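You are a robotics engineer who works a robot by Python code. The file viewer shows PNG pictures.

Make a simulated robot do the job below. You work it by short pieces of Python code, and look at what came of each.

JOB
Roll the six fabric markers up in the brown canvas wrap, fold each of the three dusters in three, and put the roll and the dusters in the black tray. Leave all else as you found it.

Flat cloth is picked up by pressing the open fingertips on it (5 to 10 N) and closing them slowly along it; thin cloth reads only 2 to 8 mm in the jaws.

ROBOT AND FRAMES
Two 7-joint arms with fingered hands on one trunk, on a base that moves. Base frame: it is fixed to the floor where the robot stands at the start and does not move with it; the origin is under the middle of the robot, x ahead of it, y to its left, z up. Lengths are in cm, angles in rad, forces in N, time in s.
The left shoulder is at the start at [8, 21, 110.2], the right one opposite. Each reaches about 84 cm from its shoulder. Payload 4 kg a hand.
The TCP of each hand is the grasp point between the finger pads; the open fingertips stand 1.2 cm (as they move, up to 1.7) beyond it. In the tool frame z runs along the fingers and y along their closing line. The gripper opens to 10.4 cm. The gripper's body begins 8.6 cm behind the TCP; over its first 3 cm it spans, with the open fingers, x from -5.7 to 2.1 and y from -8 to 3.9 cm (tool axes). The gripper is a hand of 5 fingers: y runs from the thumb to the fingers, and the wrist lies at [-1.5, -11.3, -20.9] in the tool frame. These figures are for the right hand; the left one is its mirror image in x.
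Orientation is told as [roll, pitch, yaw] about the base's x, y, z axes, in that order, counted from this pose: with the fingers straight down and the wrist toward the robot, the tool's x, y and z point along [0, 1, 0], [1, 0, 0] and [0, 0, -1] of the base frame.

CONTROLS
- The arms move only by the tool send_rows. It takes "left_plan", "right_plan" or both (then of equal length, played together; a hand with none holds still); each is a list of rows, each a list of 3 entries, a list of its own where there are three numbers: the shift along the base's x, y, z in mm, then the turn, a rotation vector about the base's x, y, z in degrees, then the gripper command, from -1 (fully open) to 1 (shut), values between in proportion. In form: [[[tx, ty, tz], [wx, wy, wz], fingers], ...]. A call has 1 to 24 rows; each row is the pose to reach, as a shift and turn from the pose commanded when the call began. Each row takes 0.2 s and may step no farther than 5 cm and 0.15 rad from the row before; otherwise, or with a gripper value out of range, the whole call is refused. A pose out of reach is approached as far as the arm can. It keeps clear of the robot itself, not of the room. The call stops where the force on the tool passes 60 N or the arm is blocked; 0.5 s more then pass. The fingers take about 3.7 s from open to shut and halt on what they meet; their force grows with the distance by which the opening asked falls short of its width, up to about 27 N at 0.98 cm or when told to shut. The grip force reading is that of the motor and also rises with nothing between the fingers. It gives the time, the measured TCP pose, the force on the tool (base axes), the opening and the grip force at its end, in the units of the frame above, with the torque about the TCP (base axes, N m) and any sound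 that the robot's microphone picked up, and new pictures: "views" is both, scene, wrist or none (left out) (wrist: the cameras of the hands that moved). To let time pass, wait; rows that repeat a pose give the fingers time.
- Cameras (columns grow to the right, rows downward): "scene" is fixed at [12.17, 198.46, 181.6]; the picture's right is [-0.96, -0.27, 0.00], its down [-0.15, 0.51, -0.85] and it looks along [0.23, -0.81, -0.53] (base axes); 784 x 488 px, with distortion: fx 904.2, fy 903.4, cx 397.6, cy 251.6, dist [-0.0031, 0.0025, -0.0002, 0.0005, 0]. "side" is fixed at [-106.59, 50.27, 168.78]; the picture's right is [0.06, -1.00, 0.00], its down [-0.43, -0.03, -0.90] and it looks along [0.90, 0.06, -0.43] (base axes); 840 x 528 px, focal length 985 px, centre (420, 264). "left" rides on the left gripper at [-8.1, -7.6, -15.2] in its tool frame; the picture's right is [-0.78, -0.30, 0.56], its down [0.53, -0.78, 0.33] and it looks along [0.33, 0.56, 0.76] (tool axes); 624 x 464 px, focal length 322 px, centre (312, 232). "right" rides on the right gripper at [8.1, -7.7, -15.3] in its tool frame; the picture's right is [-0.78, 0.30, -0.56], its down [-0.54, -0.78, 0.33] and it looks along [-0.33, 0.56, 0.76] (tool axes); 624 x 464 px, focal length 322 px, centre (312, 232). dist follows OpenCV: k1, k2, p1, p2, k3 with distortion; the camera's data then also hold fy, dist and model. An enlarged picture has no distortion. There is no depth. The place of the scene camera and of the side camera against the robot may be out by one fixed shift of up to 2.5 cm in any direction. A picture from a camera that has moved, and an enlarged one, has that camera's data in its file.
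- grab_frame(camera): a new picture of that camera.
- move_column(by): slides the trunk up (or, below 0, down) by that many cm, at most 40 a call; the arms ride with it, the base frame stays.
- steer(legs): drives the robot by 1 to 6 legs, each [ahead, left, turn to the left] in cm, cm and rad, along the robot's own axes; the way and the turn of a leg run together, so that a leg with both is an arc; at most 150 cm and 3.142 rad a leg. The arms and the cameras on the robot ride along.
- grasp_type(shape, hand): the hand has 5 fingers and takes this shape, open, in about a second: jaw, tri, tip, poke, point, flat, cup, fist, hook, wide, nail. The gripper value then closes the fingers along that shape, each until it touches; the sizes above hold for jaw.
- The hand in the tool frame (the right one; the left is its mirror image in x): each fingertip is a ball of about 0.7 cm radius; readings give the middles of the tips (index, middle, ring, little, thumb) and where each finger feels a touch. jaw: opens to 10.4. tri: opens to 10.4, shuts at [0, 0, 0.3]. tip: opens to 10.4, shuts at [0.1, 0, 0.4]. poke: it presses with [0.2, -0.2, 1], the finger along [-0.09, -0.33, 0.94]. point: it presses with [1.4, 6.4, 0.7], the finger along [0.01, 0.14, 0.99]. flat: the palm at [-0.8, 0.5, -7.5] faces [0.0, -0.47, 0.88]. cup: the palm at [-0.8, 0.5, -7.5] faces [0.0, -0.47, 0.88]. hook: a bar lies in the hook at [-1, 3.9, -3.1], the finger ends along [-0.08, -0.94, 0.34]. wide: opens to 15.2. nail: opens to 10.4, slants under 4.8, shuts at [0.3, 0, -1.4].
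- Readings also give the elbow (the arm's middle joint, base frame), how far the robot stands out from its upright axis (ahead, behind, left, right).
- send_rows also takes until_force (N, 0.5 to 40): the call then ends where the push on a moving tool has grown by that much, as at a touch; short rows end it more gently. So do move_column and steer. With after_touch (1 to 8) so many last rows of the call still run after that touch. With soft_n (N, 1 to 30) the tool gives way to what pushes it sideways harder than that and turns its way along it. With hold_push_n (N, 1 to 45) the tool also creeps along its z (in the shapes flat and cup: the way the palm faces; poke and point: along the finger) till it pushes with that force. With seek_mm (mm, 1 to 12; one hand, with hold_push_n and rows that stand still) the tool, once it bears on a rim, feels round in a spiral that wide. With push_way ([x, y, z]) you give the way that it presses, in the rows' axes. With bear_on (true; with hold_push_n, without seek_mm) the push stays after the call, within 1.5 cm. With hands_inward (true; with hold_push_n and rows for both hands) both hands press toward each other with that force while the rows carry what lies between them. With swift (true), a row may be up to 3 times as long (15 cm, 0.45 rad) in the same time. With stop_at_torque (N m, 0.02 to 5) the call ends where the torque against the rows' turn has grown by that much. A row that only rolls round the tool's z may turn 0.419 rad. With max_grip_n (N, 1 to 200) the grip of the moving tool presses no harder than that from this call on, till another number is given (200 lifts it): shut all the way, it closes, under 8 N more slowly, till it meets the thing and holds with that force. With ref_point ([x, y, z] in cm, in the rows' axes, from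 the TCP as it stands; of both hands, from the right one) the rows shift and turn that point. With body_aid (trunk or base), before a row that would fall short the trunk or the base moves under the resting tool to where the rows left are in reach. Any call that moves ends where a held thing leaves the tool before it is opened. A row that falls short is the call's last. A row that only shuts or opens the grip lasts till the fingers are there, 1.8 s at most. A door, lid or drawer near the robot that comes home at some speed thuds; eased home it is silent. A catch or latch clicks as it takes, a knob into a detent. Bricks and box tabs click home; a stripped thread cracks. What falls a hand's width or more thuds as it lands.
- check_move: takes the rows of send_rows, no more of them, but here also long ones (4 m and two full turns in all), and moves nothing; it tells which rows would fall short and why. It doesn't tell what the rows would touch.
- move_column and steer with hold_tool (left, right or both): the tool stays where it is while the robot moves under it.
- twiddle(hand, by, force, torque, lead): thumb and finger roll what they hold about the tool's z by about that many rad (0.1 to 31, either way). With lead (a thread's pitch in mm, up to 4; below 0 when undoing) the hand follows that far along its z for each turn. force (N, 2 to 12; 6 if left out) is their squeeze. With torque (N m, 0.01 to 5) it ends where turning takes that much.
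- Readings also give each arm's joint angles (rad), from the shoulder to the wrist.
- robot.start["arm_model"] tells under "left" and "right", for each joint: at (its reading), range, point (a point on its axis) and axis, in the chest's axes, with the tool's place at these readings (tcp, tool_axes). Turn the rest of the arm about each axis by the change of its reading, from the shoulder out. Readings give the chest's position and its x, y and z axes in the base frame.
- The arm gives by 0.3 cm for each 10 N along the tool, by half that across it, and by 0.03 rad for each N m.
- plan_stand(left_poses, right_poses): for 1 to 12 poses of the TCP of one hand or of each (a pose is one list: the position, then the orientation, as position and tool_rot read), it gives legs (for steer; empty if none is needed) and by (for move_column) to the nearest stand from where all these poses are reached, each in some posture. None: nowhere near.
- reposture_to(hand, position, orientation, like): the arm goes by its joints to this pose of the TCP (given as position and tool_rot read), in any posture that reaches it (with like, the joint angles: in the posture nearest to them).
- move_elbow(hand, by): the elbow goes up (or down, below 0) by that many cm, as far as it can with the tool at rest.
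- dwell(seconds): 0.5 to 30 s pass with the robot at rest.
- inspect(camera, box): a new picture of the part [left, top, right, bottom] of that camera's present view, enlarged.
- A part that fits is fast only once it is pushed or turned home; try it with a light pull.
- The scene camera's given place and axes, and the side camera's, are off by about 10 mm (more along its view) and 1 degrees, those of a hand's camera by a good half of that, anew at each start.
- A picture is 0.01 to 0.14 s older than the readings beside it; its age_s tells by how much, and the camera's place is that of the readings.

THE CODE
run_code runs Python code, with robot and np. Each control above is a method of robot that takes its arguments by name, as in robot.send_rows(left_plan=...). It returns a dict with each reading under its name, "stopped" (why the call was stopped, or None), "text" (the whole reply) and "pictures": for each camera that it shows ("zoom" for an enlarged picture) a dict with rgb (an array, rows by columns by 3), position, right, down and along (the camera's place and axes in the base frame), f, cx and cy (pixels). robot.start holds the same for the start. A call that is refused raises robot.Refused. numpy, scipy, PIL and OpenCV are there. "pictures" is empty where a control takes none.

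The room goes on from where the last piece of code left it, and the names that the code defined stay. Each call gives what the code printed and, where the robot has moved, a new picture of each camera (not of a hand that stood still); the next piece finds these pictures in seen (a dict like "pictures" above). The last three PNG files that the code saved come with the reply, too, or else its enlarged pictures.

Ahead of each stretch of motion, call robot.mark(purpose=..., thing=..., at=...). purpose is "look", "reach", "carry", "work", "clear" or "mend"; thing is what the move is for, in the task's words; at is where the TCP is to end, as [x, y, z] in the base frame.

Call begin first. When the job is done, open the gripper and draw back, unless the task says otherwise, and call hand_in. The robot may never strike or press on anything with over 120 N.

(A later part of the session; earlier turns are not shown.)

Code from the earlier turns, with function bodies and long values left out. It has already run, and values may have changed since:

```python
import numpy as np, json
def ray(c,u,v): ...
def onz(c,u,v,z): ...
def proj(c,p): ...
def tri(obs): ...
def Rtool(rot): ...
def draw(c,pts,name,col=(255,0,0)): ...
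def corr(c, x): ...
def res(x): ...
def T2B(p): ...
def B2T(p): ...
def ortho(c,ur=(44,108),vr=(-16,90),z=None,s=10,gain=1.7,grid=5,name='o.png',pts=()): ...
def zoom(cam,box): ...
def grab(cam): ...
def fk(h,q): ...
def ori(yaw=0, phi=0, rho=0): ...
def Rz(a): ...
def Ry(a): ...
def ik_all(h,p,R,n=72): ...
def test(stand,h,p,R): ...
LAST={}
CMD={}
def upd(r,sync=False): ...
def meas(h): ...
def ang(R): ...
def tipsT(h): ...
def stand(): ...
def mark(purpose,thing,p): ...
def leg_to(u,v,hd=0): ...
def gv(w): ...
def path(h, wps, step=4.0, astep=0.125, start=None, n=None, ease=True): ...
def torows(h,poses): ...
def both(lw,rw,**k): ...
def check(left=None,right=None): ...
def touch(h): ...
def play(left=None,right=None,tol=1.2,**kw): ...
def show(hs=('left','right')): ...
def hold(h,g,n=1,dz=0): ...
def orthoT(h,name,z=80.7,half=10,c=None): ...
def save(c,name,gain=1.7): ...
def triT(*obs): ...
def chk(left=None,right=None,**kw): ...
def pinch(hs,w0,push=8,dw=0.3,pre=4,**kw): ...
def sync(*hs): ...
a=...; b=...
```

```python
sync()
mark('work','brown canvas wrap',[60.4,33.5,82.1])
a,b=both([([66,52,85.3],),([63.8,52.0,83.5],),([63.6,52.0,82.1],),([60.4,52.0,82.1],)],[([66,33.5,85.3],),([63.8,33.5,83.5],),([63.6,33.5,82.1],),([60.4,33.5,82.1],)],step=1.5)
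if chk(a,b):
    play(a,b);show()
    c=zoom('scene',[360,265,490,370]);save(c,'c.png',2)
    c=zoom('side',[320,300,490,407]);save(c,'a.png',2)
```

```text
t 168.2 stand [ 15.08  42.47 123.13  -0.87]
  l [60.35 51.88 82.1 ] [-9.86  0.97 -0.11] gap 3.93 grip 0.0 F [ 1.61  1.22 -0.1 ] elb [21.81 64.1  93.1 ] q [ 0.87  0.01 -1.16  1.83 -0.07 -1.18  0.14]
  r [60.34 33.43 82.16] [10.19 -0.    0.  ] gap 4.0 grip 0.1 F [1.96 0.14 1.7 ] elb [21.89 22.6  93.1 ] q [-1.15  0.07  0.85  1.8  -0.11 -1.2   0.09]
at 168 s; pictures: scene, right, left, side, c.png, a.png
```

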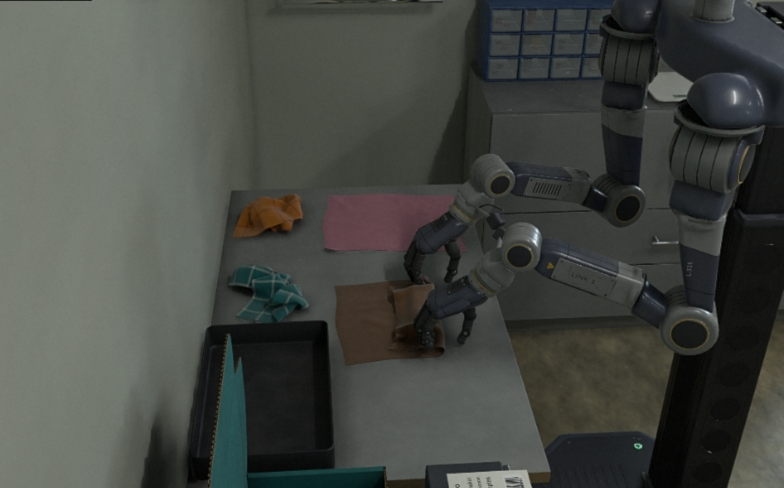

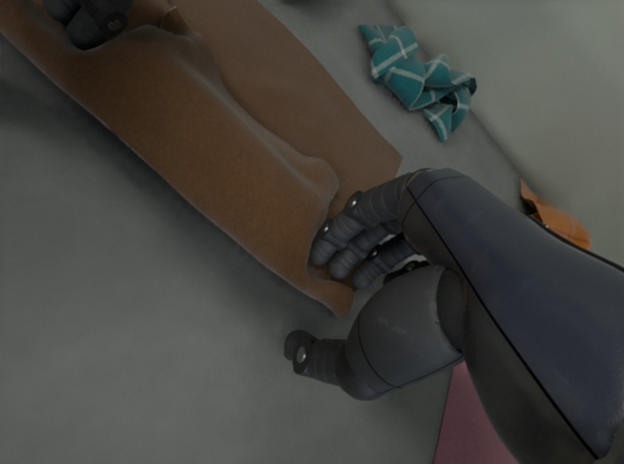

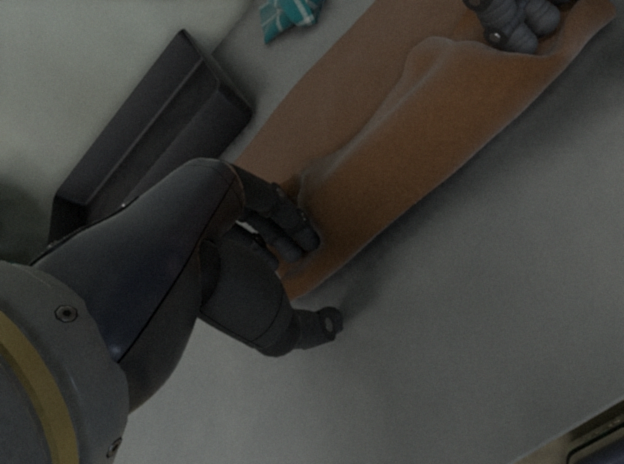

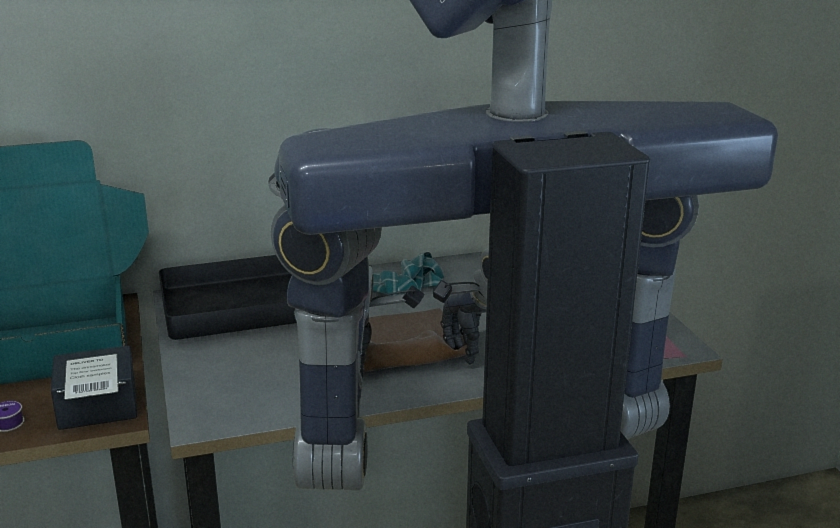

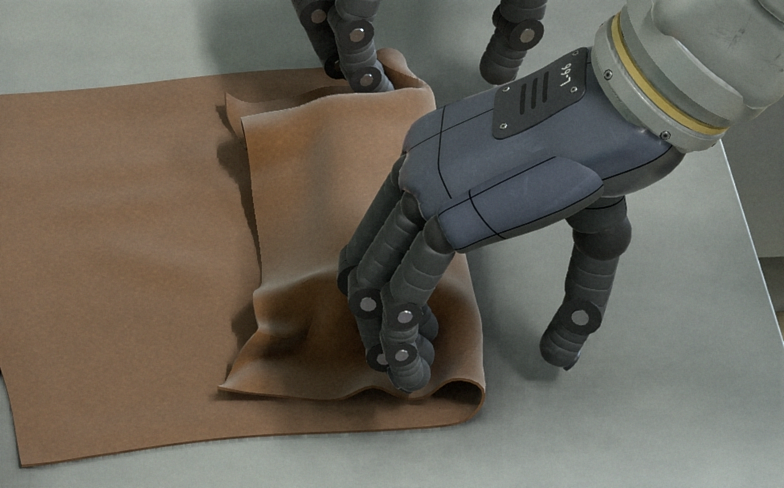

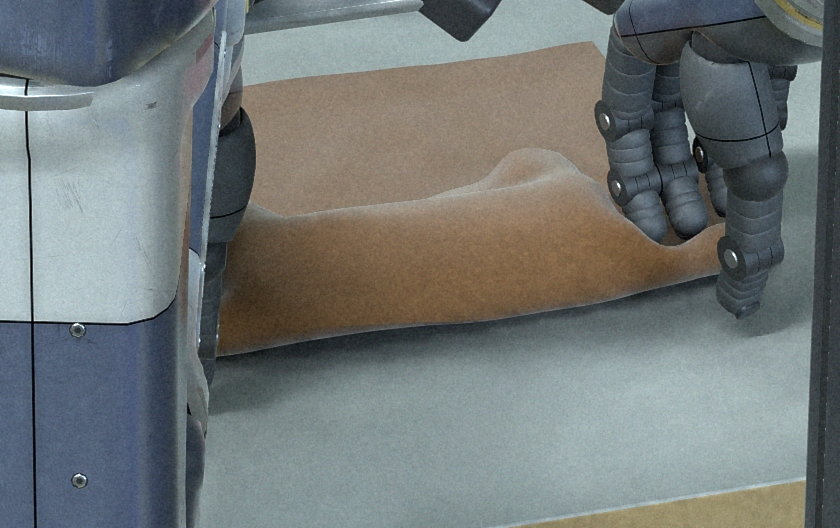

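```python
a,b=both([([58.7,52.0,82.1],),([58.6,52.0,84],),([62,52,86.5],),([73,51.7,86],),([75.7,51.5,84],)],[([58.7,33.5,82.1],),([58.6,33.5,84],),([62,33.5,86.5],),([73.5,34,86],),([76.4,34.3,84],)],step=2)
if chk(a,b):
    play(a[:3],b[:3]);mark('reach','brown canvas wrap',[76.4,34.3,84]);play(a[3:],b[3:]);show()
    c=zoom('scene',[360,265,490,370]);save(c,'c.png',2)
    ortho(grab('left'),ur=(58,86),vr=(26,60),z=80.15,s=22,grid=2,name='a.png',pts=tipsT('left'));ortho(grab('right'),ur=(58,86),vr=(26,60),z=80.15,s=22,grid=2,name='b.png',pts=tipsT('right'))
```

```text
t 173.1 stand [ 15.08  42.47 123.07  -0.87]
  l [75.64 51.42 83.96] [-9.86  0.97 -0.11] gap 3.93 grip 0.0 F [-0.1   2.37 -1.9 ] elb [39.41 71.03 98.9 ] q [ 0.38  0.67 -0.95  1.3   0.28 -1.1   0.42]
  r [76.39 34.25 83.98] [10.19 -0.    0.  ] gap 4.0 grip 0.0 F [-0.85 -0.01  1.1 ] elb [35.84 33.51 98.89] q [-0.69  0.68  0.8   1.22 -0.31 -1.09 -0.27]
at 173 s; pictures: scene, right, left, side, c.png, a.png, b.png
```

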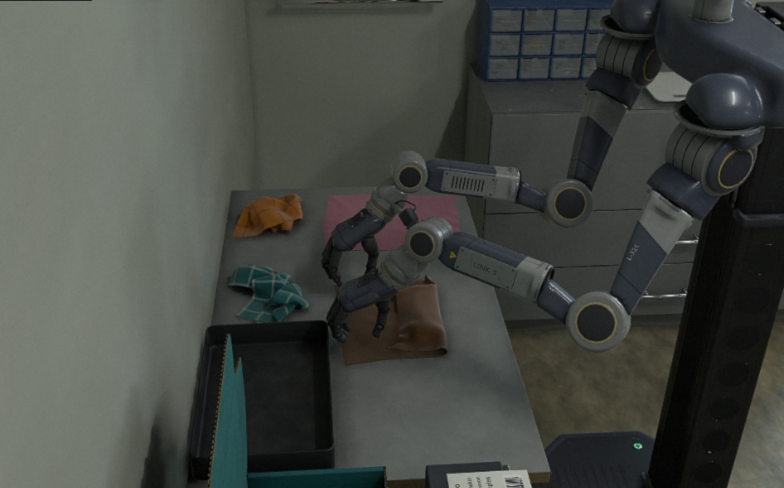

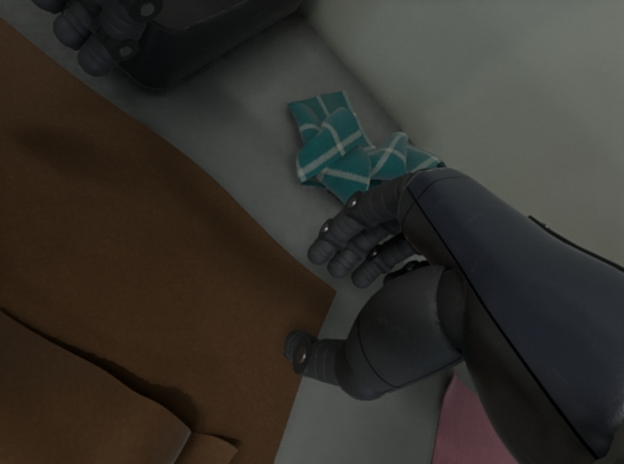

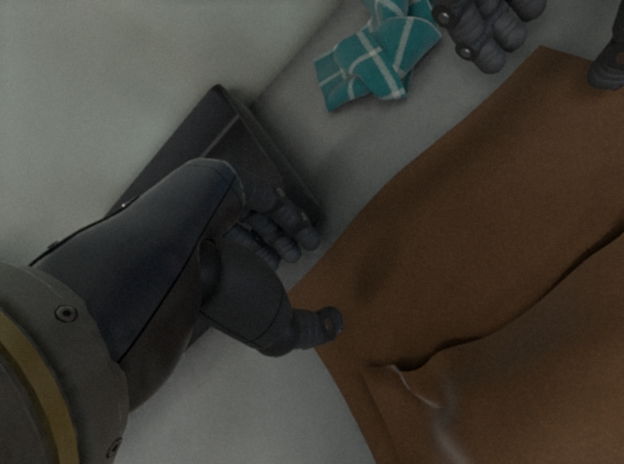

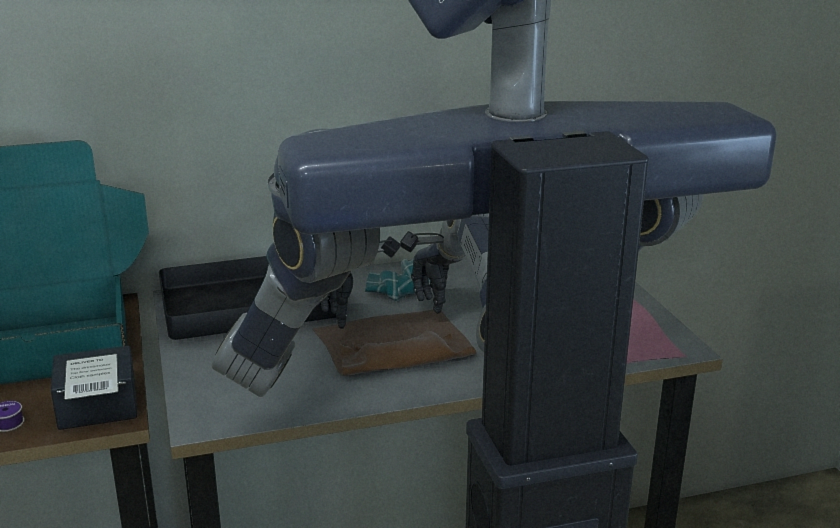

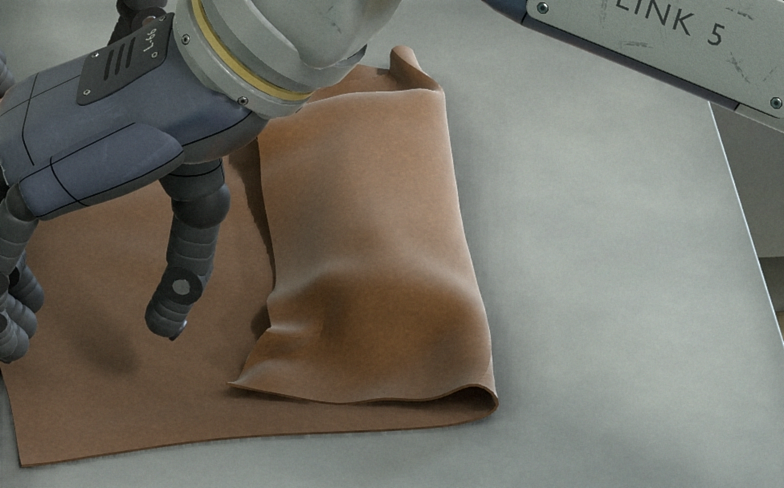

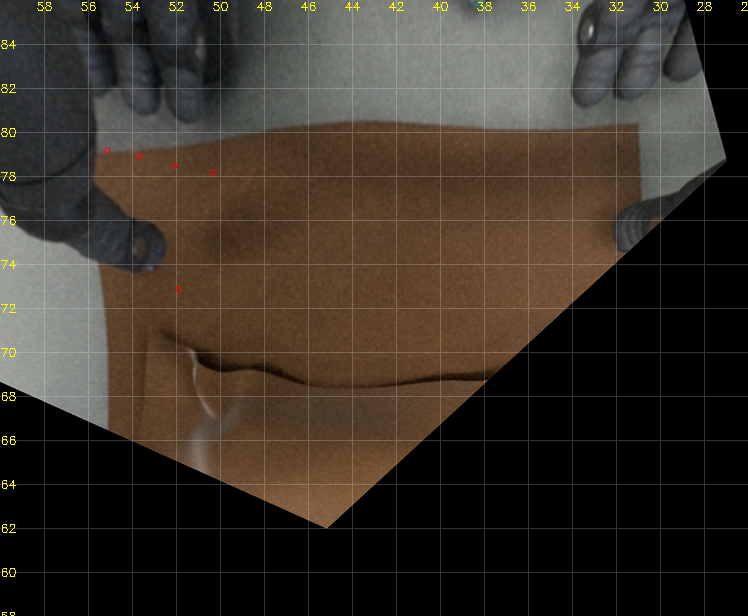

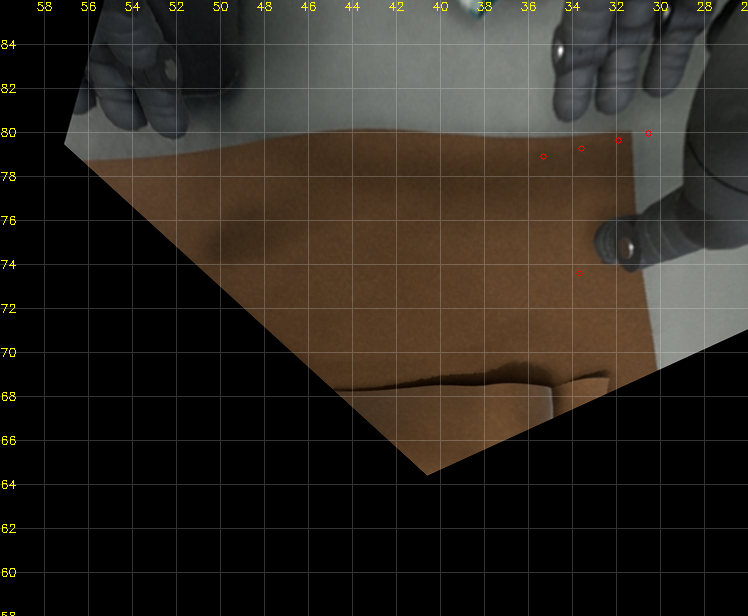

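```python
sync()
mark('reach','brown canvas wrap',[76.7,33.7,81.3])
a,b=both([([75.9,52.2,82.4],ori(-11,0.7),gv(3.5)),([75.9,52.2,81.5],)],[([76.7,33.7,82.4],ori(11,0.1),gv(3.5)),([76.7,33.7,81.5],)],step=1)
if chk(a,b):
    play(a,b)
    mark('work','brown canvas wrap',[76.7,33.7,81.2])
    pinch(['left','right'],3.5);show()
    for h in ['left','right']:print(np.array(LAST[h+'_fingertips'])[[0,1,4]])
    c=zoom('left',[220,170,440,370]);save(c,'c.png',2.2)
    c=zoom('right',[190,180,410,380]);save(c,'b.png',2.2)
    c=zoom('scene',[310,260,450,370]);save(c,'a.png',2)
```

```text
!! left off by 0.29 0.007
!! right off by 0.35 0.012
  > ['left_mean force: [0.15, 1.25, 5.29]', 'right_mean force: [0.31, -0.2, 4.28]', 'stopped in row 6 (left hand): the held thing left the tool; the commanded pose is now the measured one']
resume {'left': 2.74, 'right': 2.0}
  > ['left_mean force: [0.01, 0.29, 7.01]', 'right_mean force: [1.14, -0.04, 7.21]']
t 179.9 stand [ 15.08  42.47 123.08  -0.87]
  l [76.18 52.11 81.14] [-10.89   1.6   -0.52] gap 0.67 grip 15.0 F [0.22 0.03 8.5 ] elb [38.84 70.92 98.4 ] q [ 0.39  0.65 -0.94  1.22  0.29 -0.98  0.36]
  r [76.91 33.9  81.16] [10.71  1.2  -0.  ] gap 0.78 grip 15.3 F [ 0.71 -0.68  8.4 ] elb [35.75 32.69 98.5 ] q [-0.66  0.66  0.79  1.13 -0.27 -0.98 -0.29]
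[[-0.63  1.07  0.29]
 [ 1.11  0.94  0.2 ]
 [-0.05 -0.33  0.08]]
[[ 0.56  0.93  0.32]
 [-1.14  1.01  0.25]
 [ 0.06 -0.38  0.03]]
at 180 s; pictures: scene, right, left, side, c.png, b.png, a.png
```

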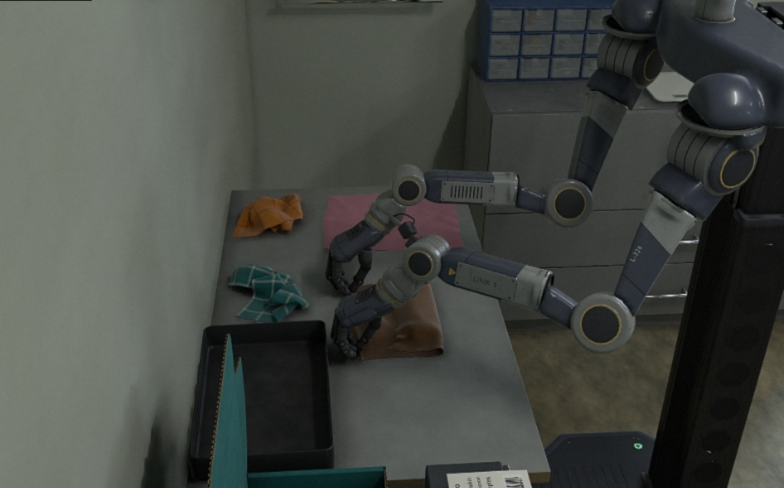

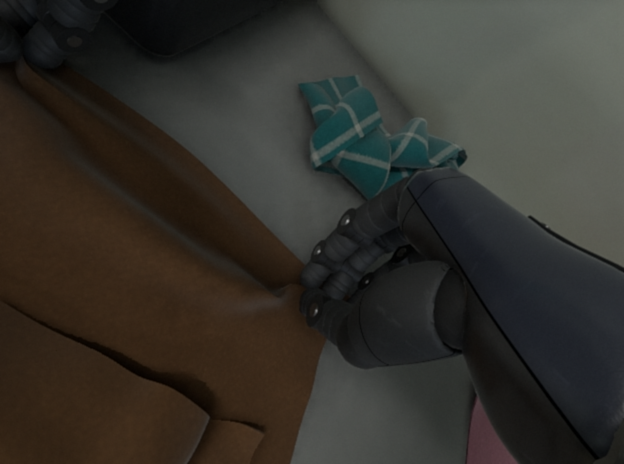

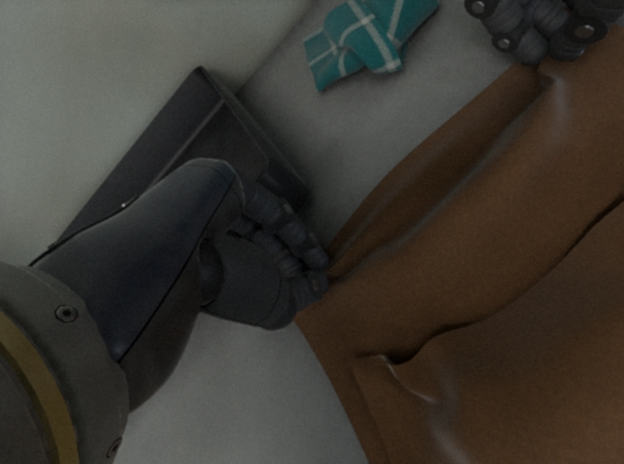

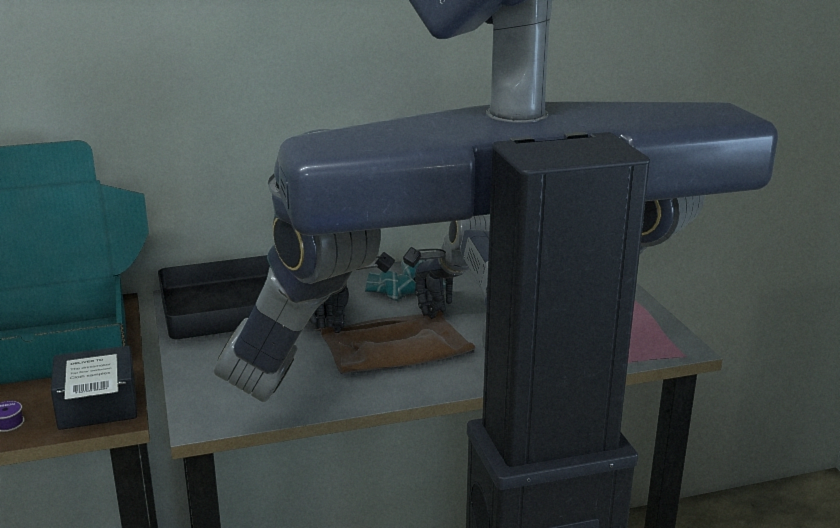

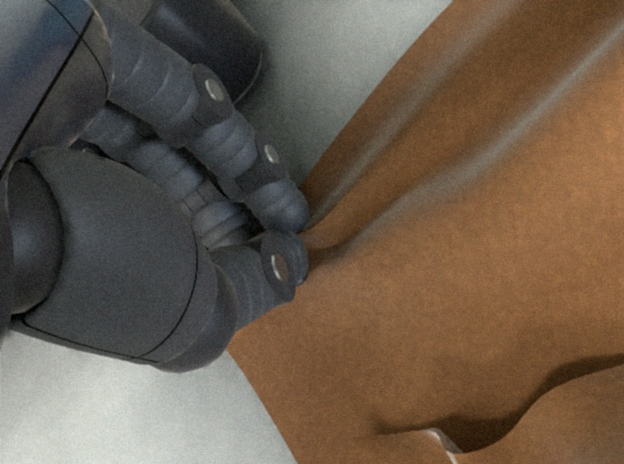

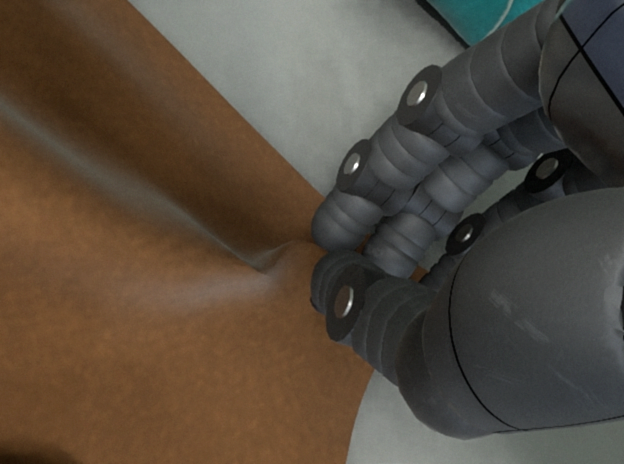

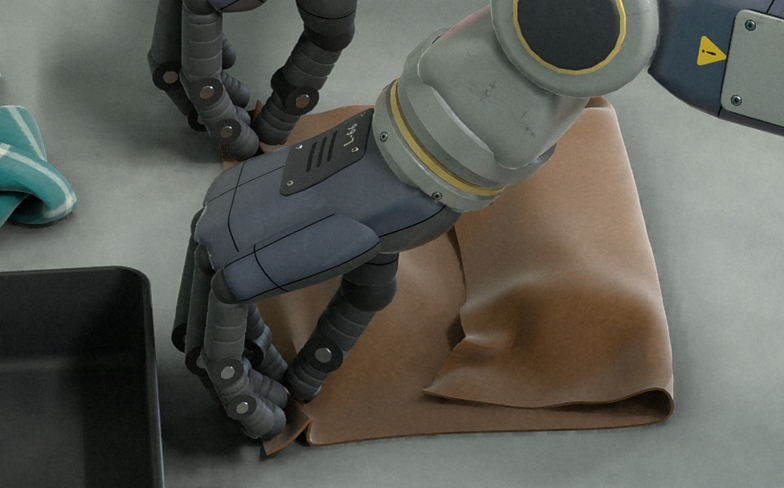

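```python
mark('work','brown canvas wrap',[61,34,84.5])
arc=[(76.2,83.3,4),(73.7,86.3,13),(69.7,87.9,24),(65.7,87.4,35),(62.7,85.6,44),(60.8,84.3,48)]
a,b=both([([u-0.6,51.9,z],ori(-11,f),1) for u,z,f in arc],[([u,34.1,z],ori(11,f),1) for u,z,f in arc],step=1.6)
if chk(a,b):
    play(a,b);show()
    c=zoom('left',[220,100,560,370]);save(c,'c.png',2.2)
    c=zoom('right',[70,110,410,380]);save(c,'b.png',2.2)
    c=zoom('scene',[370,260,510,370]);save(c,'a.png',2)
```

```text
!! left off by 11.55 0.55
!! right off by 11.61 0.548
  > ['stopped in row 6 (right hand): the held thing left the tool; the commanded pose is now the measured one']
t 181.7 stand [ 15.09  42.47 123.07  -0.87]
  l [71.57 52.   86.38] [-10.78  16.5    0.4 ] gap 0.57 grip 15.2 F [-0.18  1.55 -1.3 ] elb [29.44 69.32 94.2 ] q [ 0.62  0.32 -1.    1.65  0.01 -0.92  0.32]
  r [72.2  33.97 86.47] [10.94 16.62 -0.  ] gap 0.0 grip 2.7 F [-0.18 -0.79  0.6 ] elb [27.01 28.51 94.2 ] q [-0.9   0.33  0.81  1.59 -0.09 -0.89 -0.18]
at 182 s; pictures: scene, right, left, side, c.png, b.png, a.png
```

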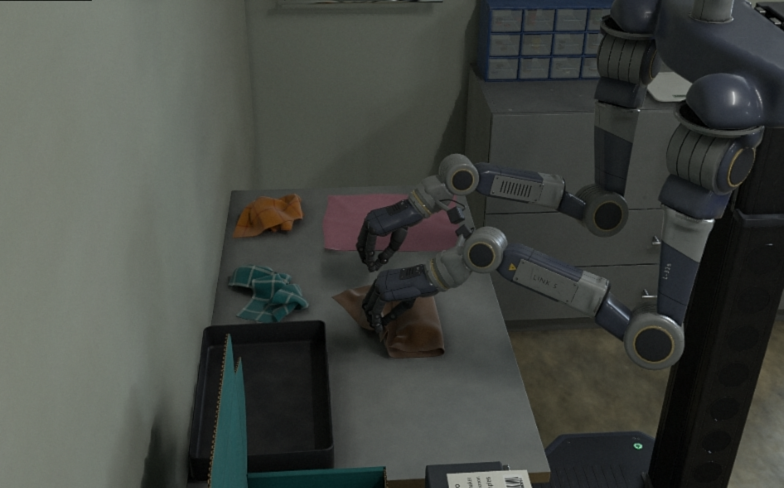

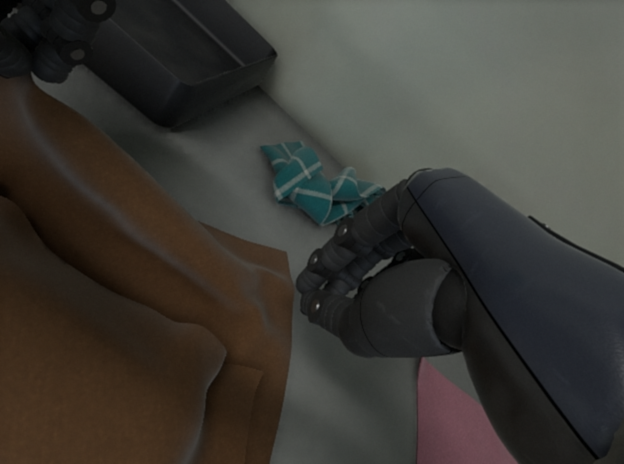

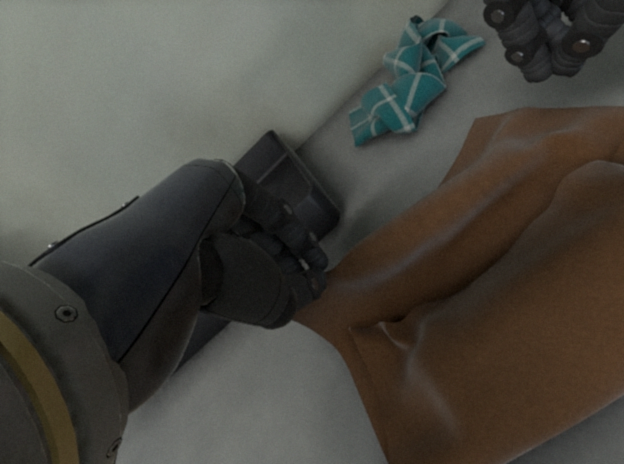

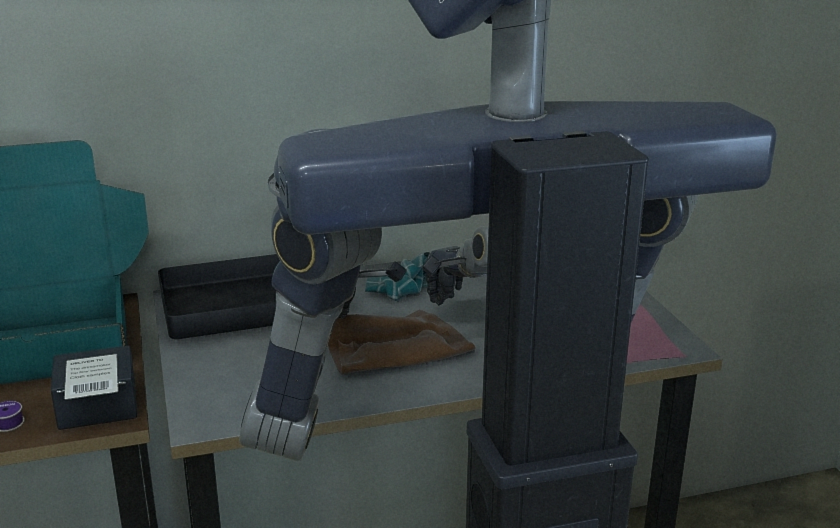

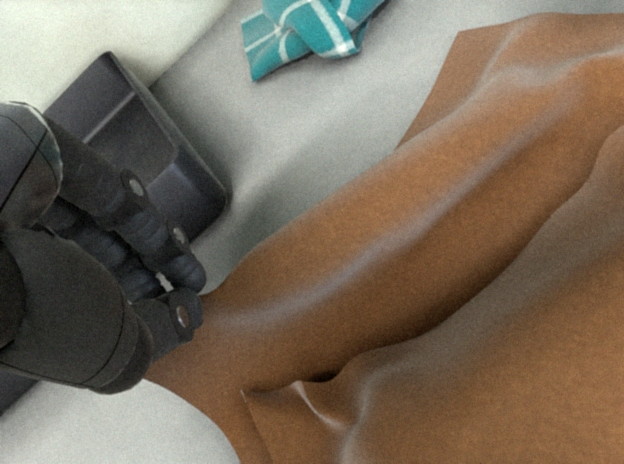

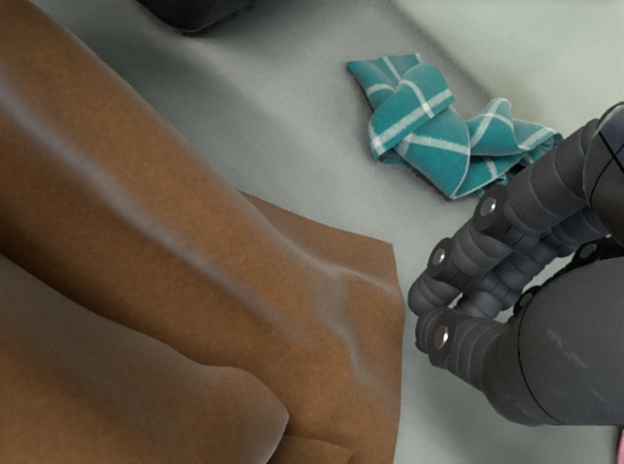

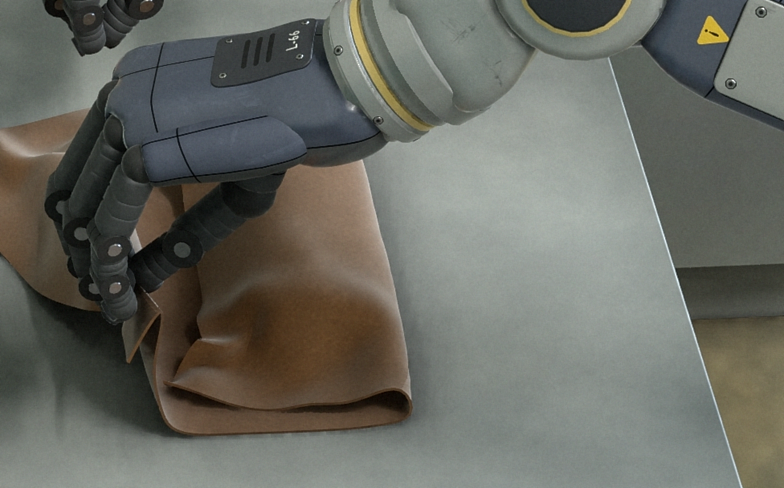

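```python
cR=grab('right');cL=grab('left')
ortho(cR,ur=(62,86),vr=(26,50),z=80.15,s=25,grid=2,name='a.png');ortho(cL,ur=(62,86),vr=(26,50),z=80.15,s=25,grid=2,name='b.png')
c=zoom('scene',[310,260,450,370]);save(c,'c.png',2)
```

```text
at 182 s; pictures: a.png, b.png, c.png
```

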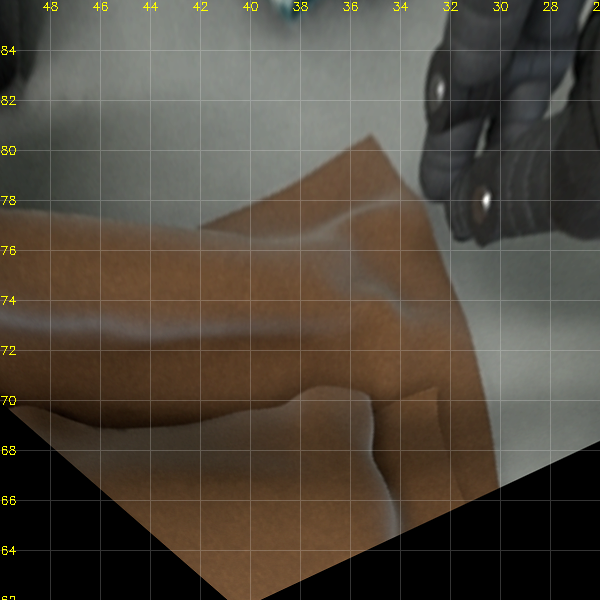

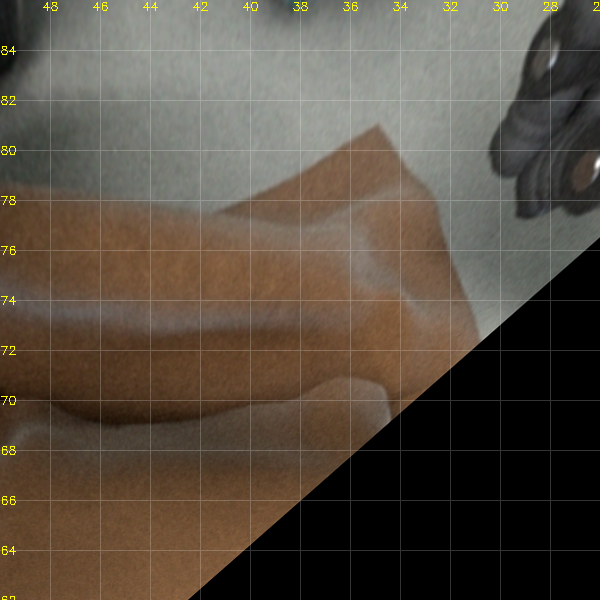

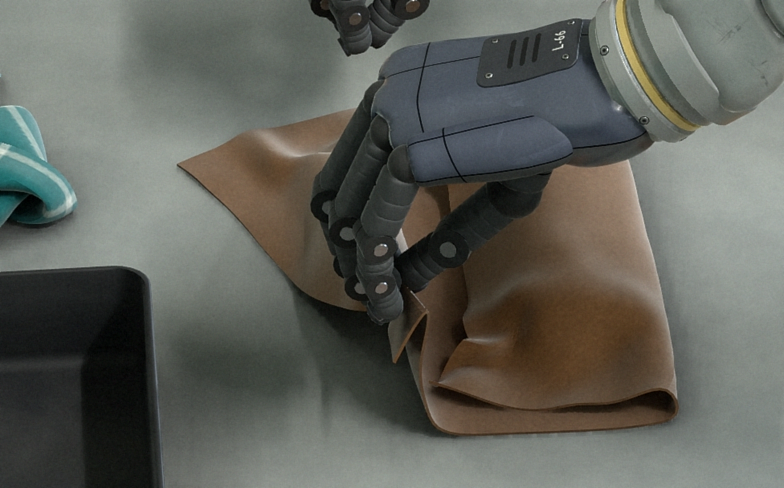

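```python
mark('mend','brown canvas wrap',[76.6,35,81.3])
sync()
b=path('right',[([75,34.5,85],ori(17,6),gv(3)),([76.6,35.0,83],ori(20,0.1),gv(4.7)),([76.6,35.0,81.6],)],step=0.7)
if chk(right=b):
    play(right=b)
    pinch(['right'],4.7);show(['right']);print(np.array(LAST['right_fingertips'])[[0,1,4]])
    c=zoom('right',[190,180,410,380]);save(c,'b.png',2.2)
    c=zoom('scene',[310,250,410,330]);save(c,'a.png',2)
```

```text
!! right off by 0.5 0.012
  > ['left_mean force: [-1.88, 1.75, -1.21]', 'right_mean force: [1.42, -0.56, 5.79]', 'stopped in row 14 (left hand): the held thing left the tool; the commanded pose is now the measured one']
resume {'right': 1.56}
  > ['left_mean force: [-2.28, 1.81, -1.07]', 'right_mean force: [1.02, -1.05, 7.34]']
t 190.2 stand [ 15.08  42.47 123.08  -0.87]
  r [76.87 35.14 81.14] [19.82  1.2  -0.11] gap 0.85 grip 14.8 F [ 1.11 -2.21  8.6 ] elb [36.39 31.82 98.4 ] q [-0.61  0.65  0.72  1.11 -0.14 -1.01 -0.46]
[[ 0.5   0.98  0.27]
 [-1.07  1.02  0.27]
 [ 0.1  -0.34  0.12]]
at 190 s; pictures: scene, right, left, side, b.png, a.png
```

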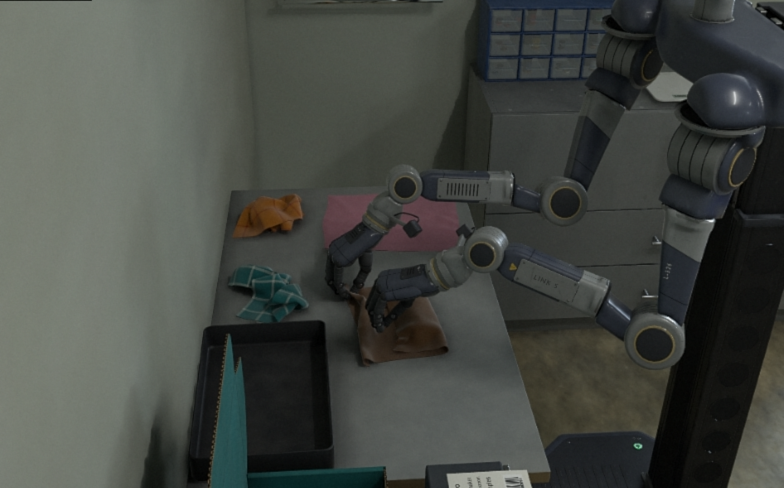

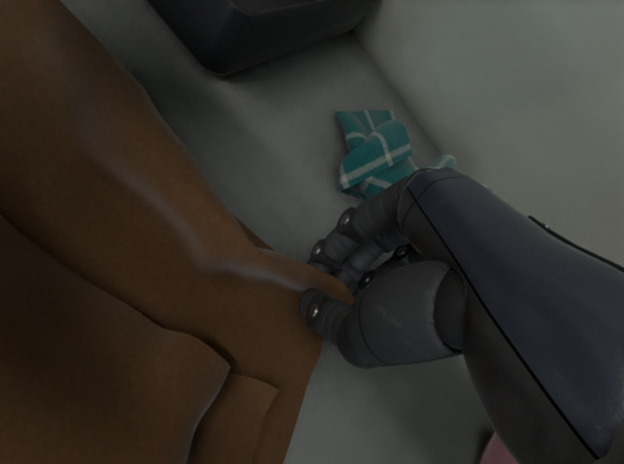

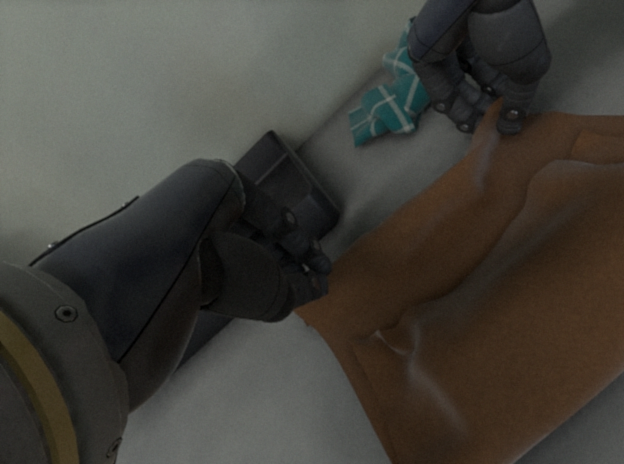

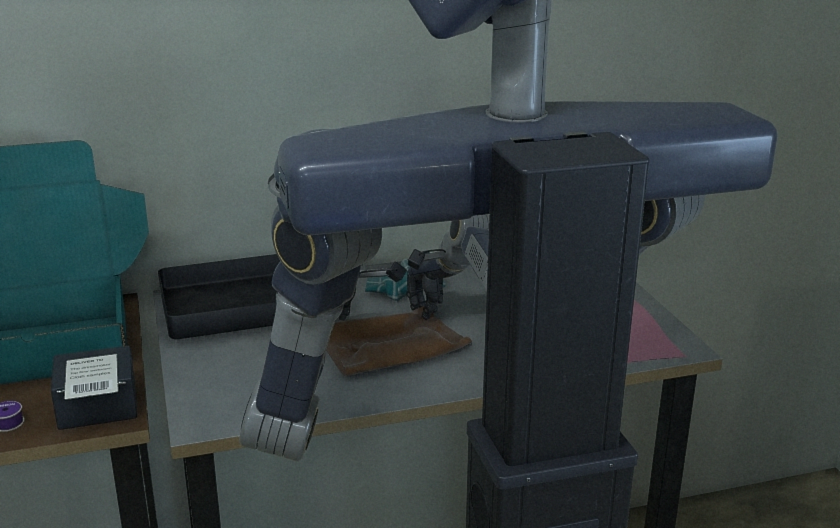

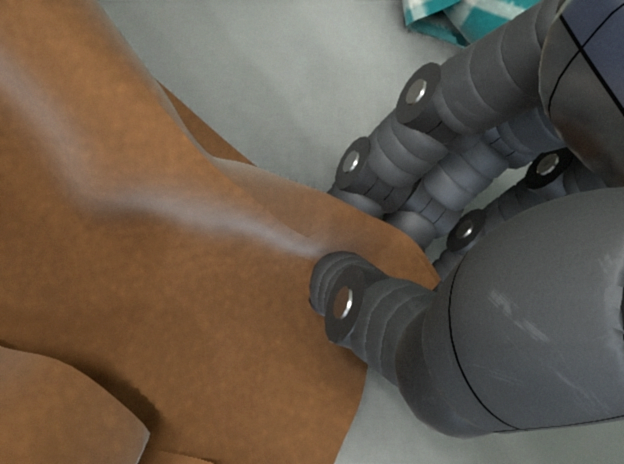

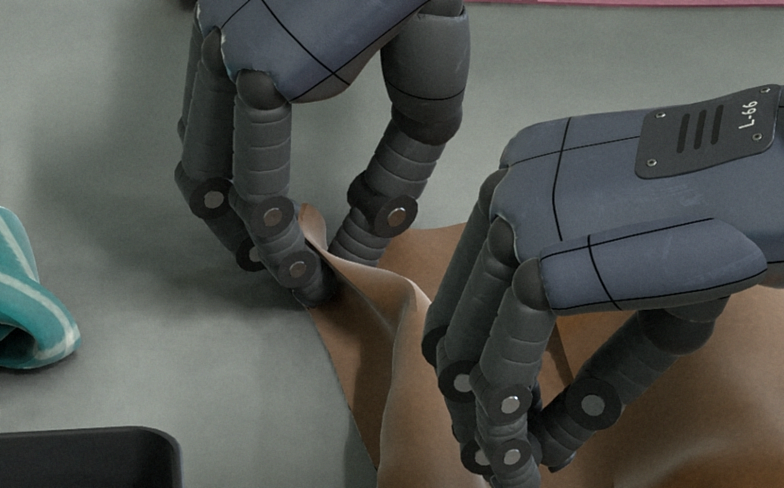

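```python
cR=grab('right');cL=grab('left');show(['left'])
ortho(cL,ur=(60,84),vr=(36,60),z=80.15,s=25,grid=2,name='b.png')
c=zoom('scene',[320,280,460,375]);save(c,'c.png',2);ortho(c,ur=(60,84),vr=(36,60),z=80.15,s=25,grid=2,name='a.png')
```

```text
t 190.2 stand [ 15.08  42.47 123.08  -0.87]
  l [71.44 51.98 86.44] [-10.89  16.5    0.4 ] gap 0.0 grip 2.6 F [-1.52  2.57 -1.1 ] elb [29.4  69.23 94.2 ] q [ 0.62  0.32 -1.    1.65  0.01 -0.92  0.32]
at 190 s; pictures: b.png, c.png, a.png
```

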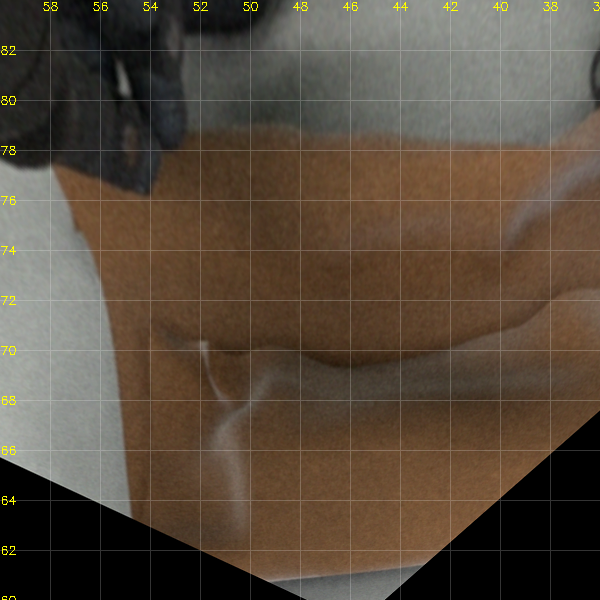

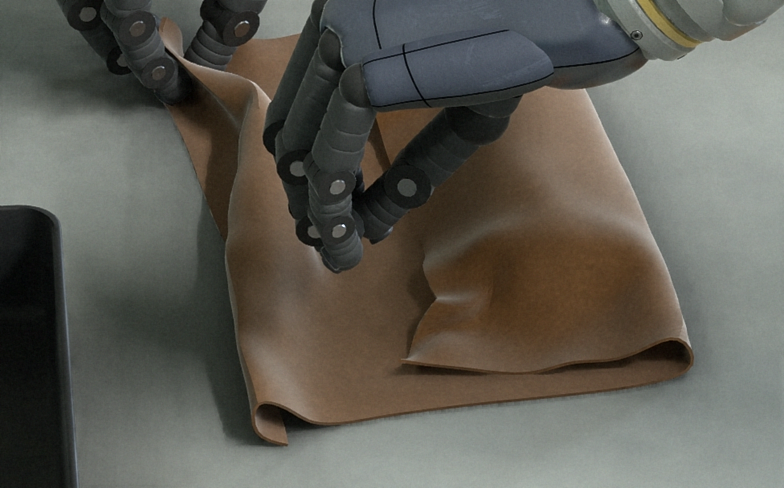

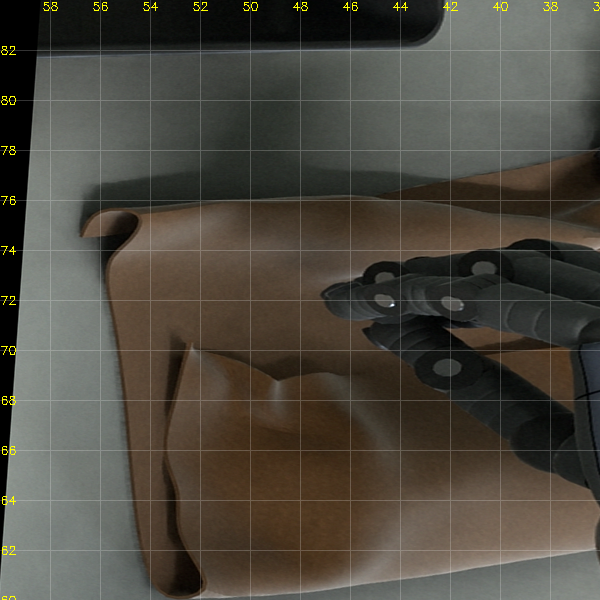

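```python
mark('mend','brown canvas wrap',[74.6,53,81.3])
sync('left')
a=path('left',[([73.5,52.6,86],ori(-11,6),gv(2.8)),([74.6,53.0,84],ori(-10,0.7),gv(4.5)),([74.6,53.0,81.6],)],step=0.7)
if chk(a):
    play(a)
    pinch(['left'],4.5,push=6,dw=0.4,max_grip_n=12);show();print(np.array(LAST['left_fingertips'])[[0,1,4]])
    c=zoom('left',[220,170,440,370]);save(c,'b.png',2.2)
    c=zoom('scene',[320,280,460,375]);save(c,'c.png',2)
```

```text
!! left off by 0.54 0.01
  > ['left_mean force: [-0.38, 1.71, 3.62]', 'right_mean force: [1.31, -0.8, 8.2]', 'stopped in row 8 (left hand): the held thing left the tool; the commanded pose is now the measured one']
resume {'left': 3.08}
  > ['left_mean force: [0.53, 2.07, 5.47]', 'right_mean force: [0.44, -0.52, 1.71]']
t 199.4 stand [ 15.08  42.47 123.08  -0.87]
  l [74.98 52.92 81.04] [-9.92  1.72 -0.29] gap 0.78 grip 12.1 F [1.84 2.74 7.  ] elb [37.16 70.67 97.4 ] q [ 0.41  0.58 -0.92  1.28  0.24 -1.01  0.35]
    touch [[-0.95, 0.95, 1.04], None, None, None, None]
  r [76.9  35.14 81.19] [19.93  1.2  -0.11] gap 0.81 grip 14.9 F [ 0.21 -0.61  1.6 ] elb [36.39 31.82 98.4 ] q [-0.61  0.65  0.72  1.11 -0.14 -1.02 -0.46]
[[-0.53  0.95  0.28]
 [ 1.1   0.84  0.34]
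 [-0.09 -0.38 -0.06]]
at 199 s; pictures: scene, left, side, b.png, c.png
```

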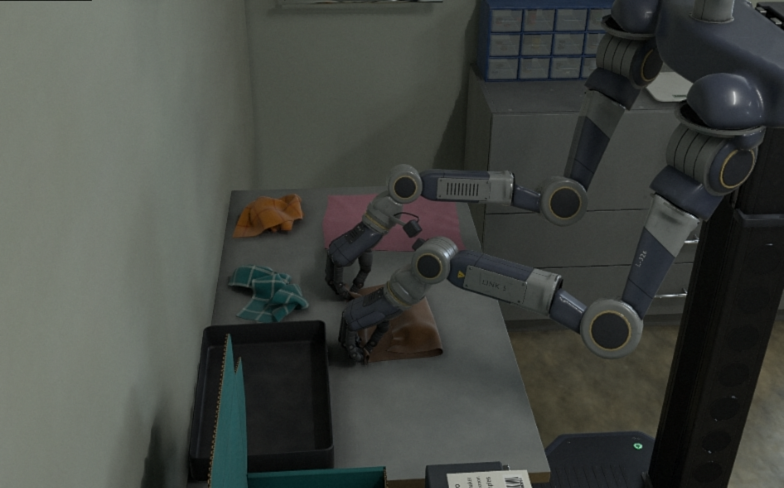

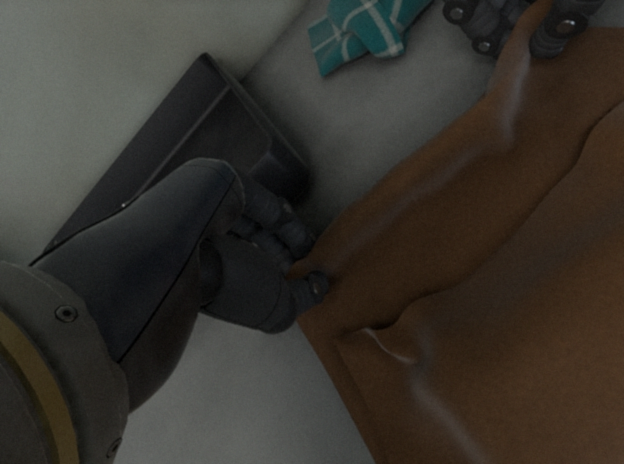

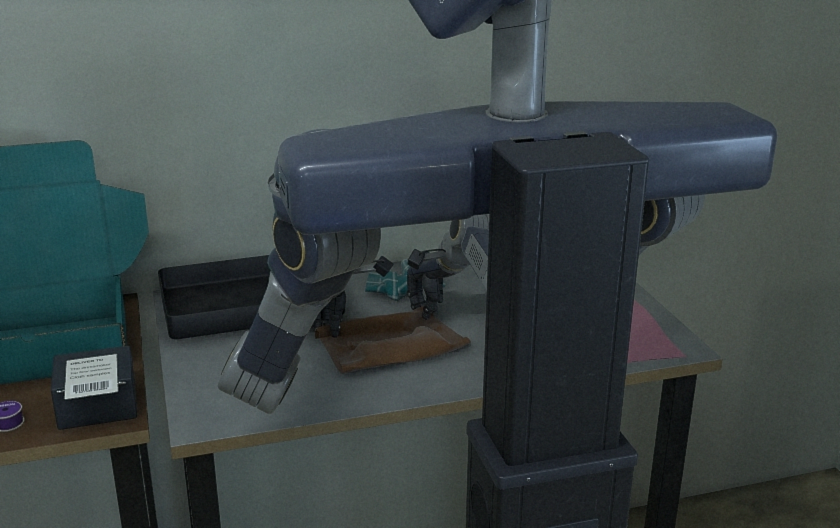

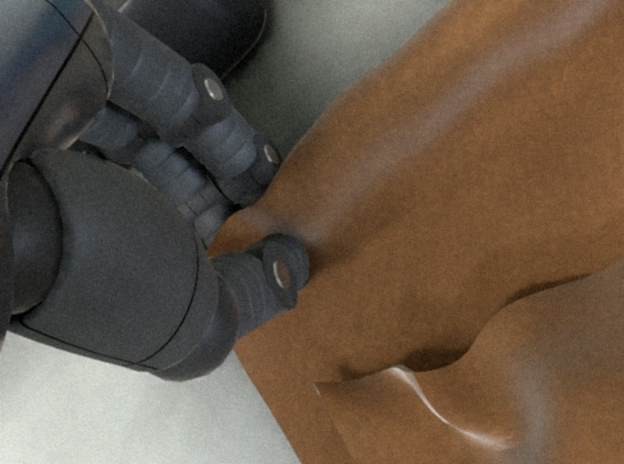

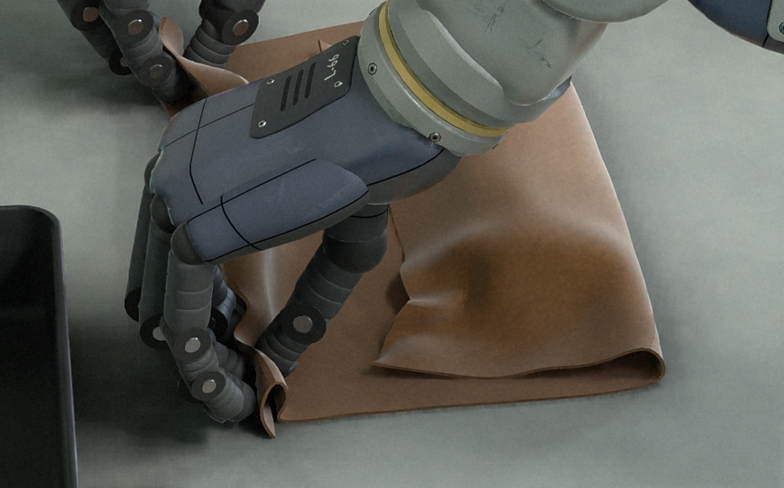

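```python
mark('work','brown canvas wrap',[62.6,34.6,84.2])
al=[(74.7,82.9,4),(72.8,85.3,13),(69.6,86.6,24),(66.3,86.2,35),(63.8,85.0,44),(62.0,84.2,50)]
ar=[(76.6,83.1,4),(74.4,85.7,13),(70.9,87.0,24),(67.3,86.5,35),(64.6,85.1,44),(62.6,84.2,50)]
a,b=both([([u,52.7-0.1*i,z],ori(-11,f),1) for i,(u,z,f) in enumerate(al)],[([u,35.1-0.1*i,z],ori(19-i,f),1) for i,(u,z,f) in enumerate(ar)],step=1.6)
if chk(a,b):
    play(a,b);show()
    c=zoom('left',[220,100,560,370]);save(c,'c.png',2.2)
    c=zoom('right',[70,110,410,380]);save(c,'b.png',2.2)
    c=zoom('scene',[370,260,510,370]);save(c,'a.png',2)
```

```text
t 203.2 stand [ 15.08  42.48 123.07  -0.87]
  l [61.83 52.27 83.84] [-10.89  49.39   0.11] gap 0.69 grip 11.6 F [ 1.29 -0.25 -0.4 ] elb [11.99 68.72 95.9 ] q [-0.45 -0.37  0.09  1.64  0.7   0.3  -0.63]
  r [62.58 34.68 84.17] [14.2  50.02 -0.29] gap 0.74 grip 14.7 F [0.54 0.02 1.5 ] elb [10.99 26.86 96.1 ] q [ 0.51 -0.4  -0.53  1.61 -0.91  0.33  0.66]
at 204 s; pictures: scene, right, left, side, c.png, b.png, a.png
```

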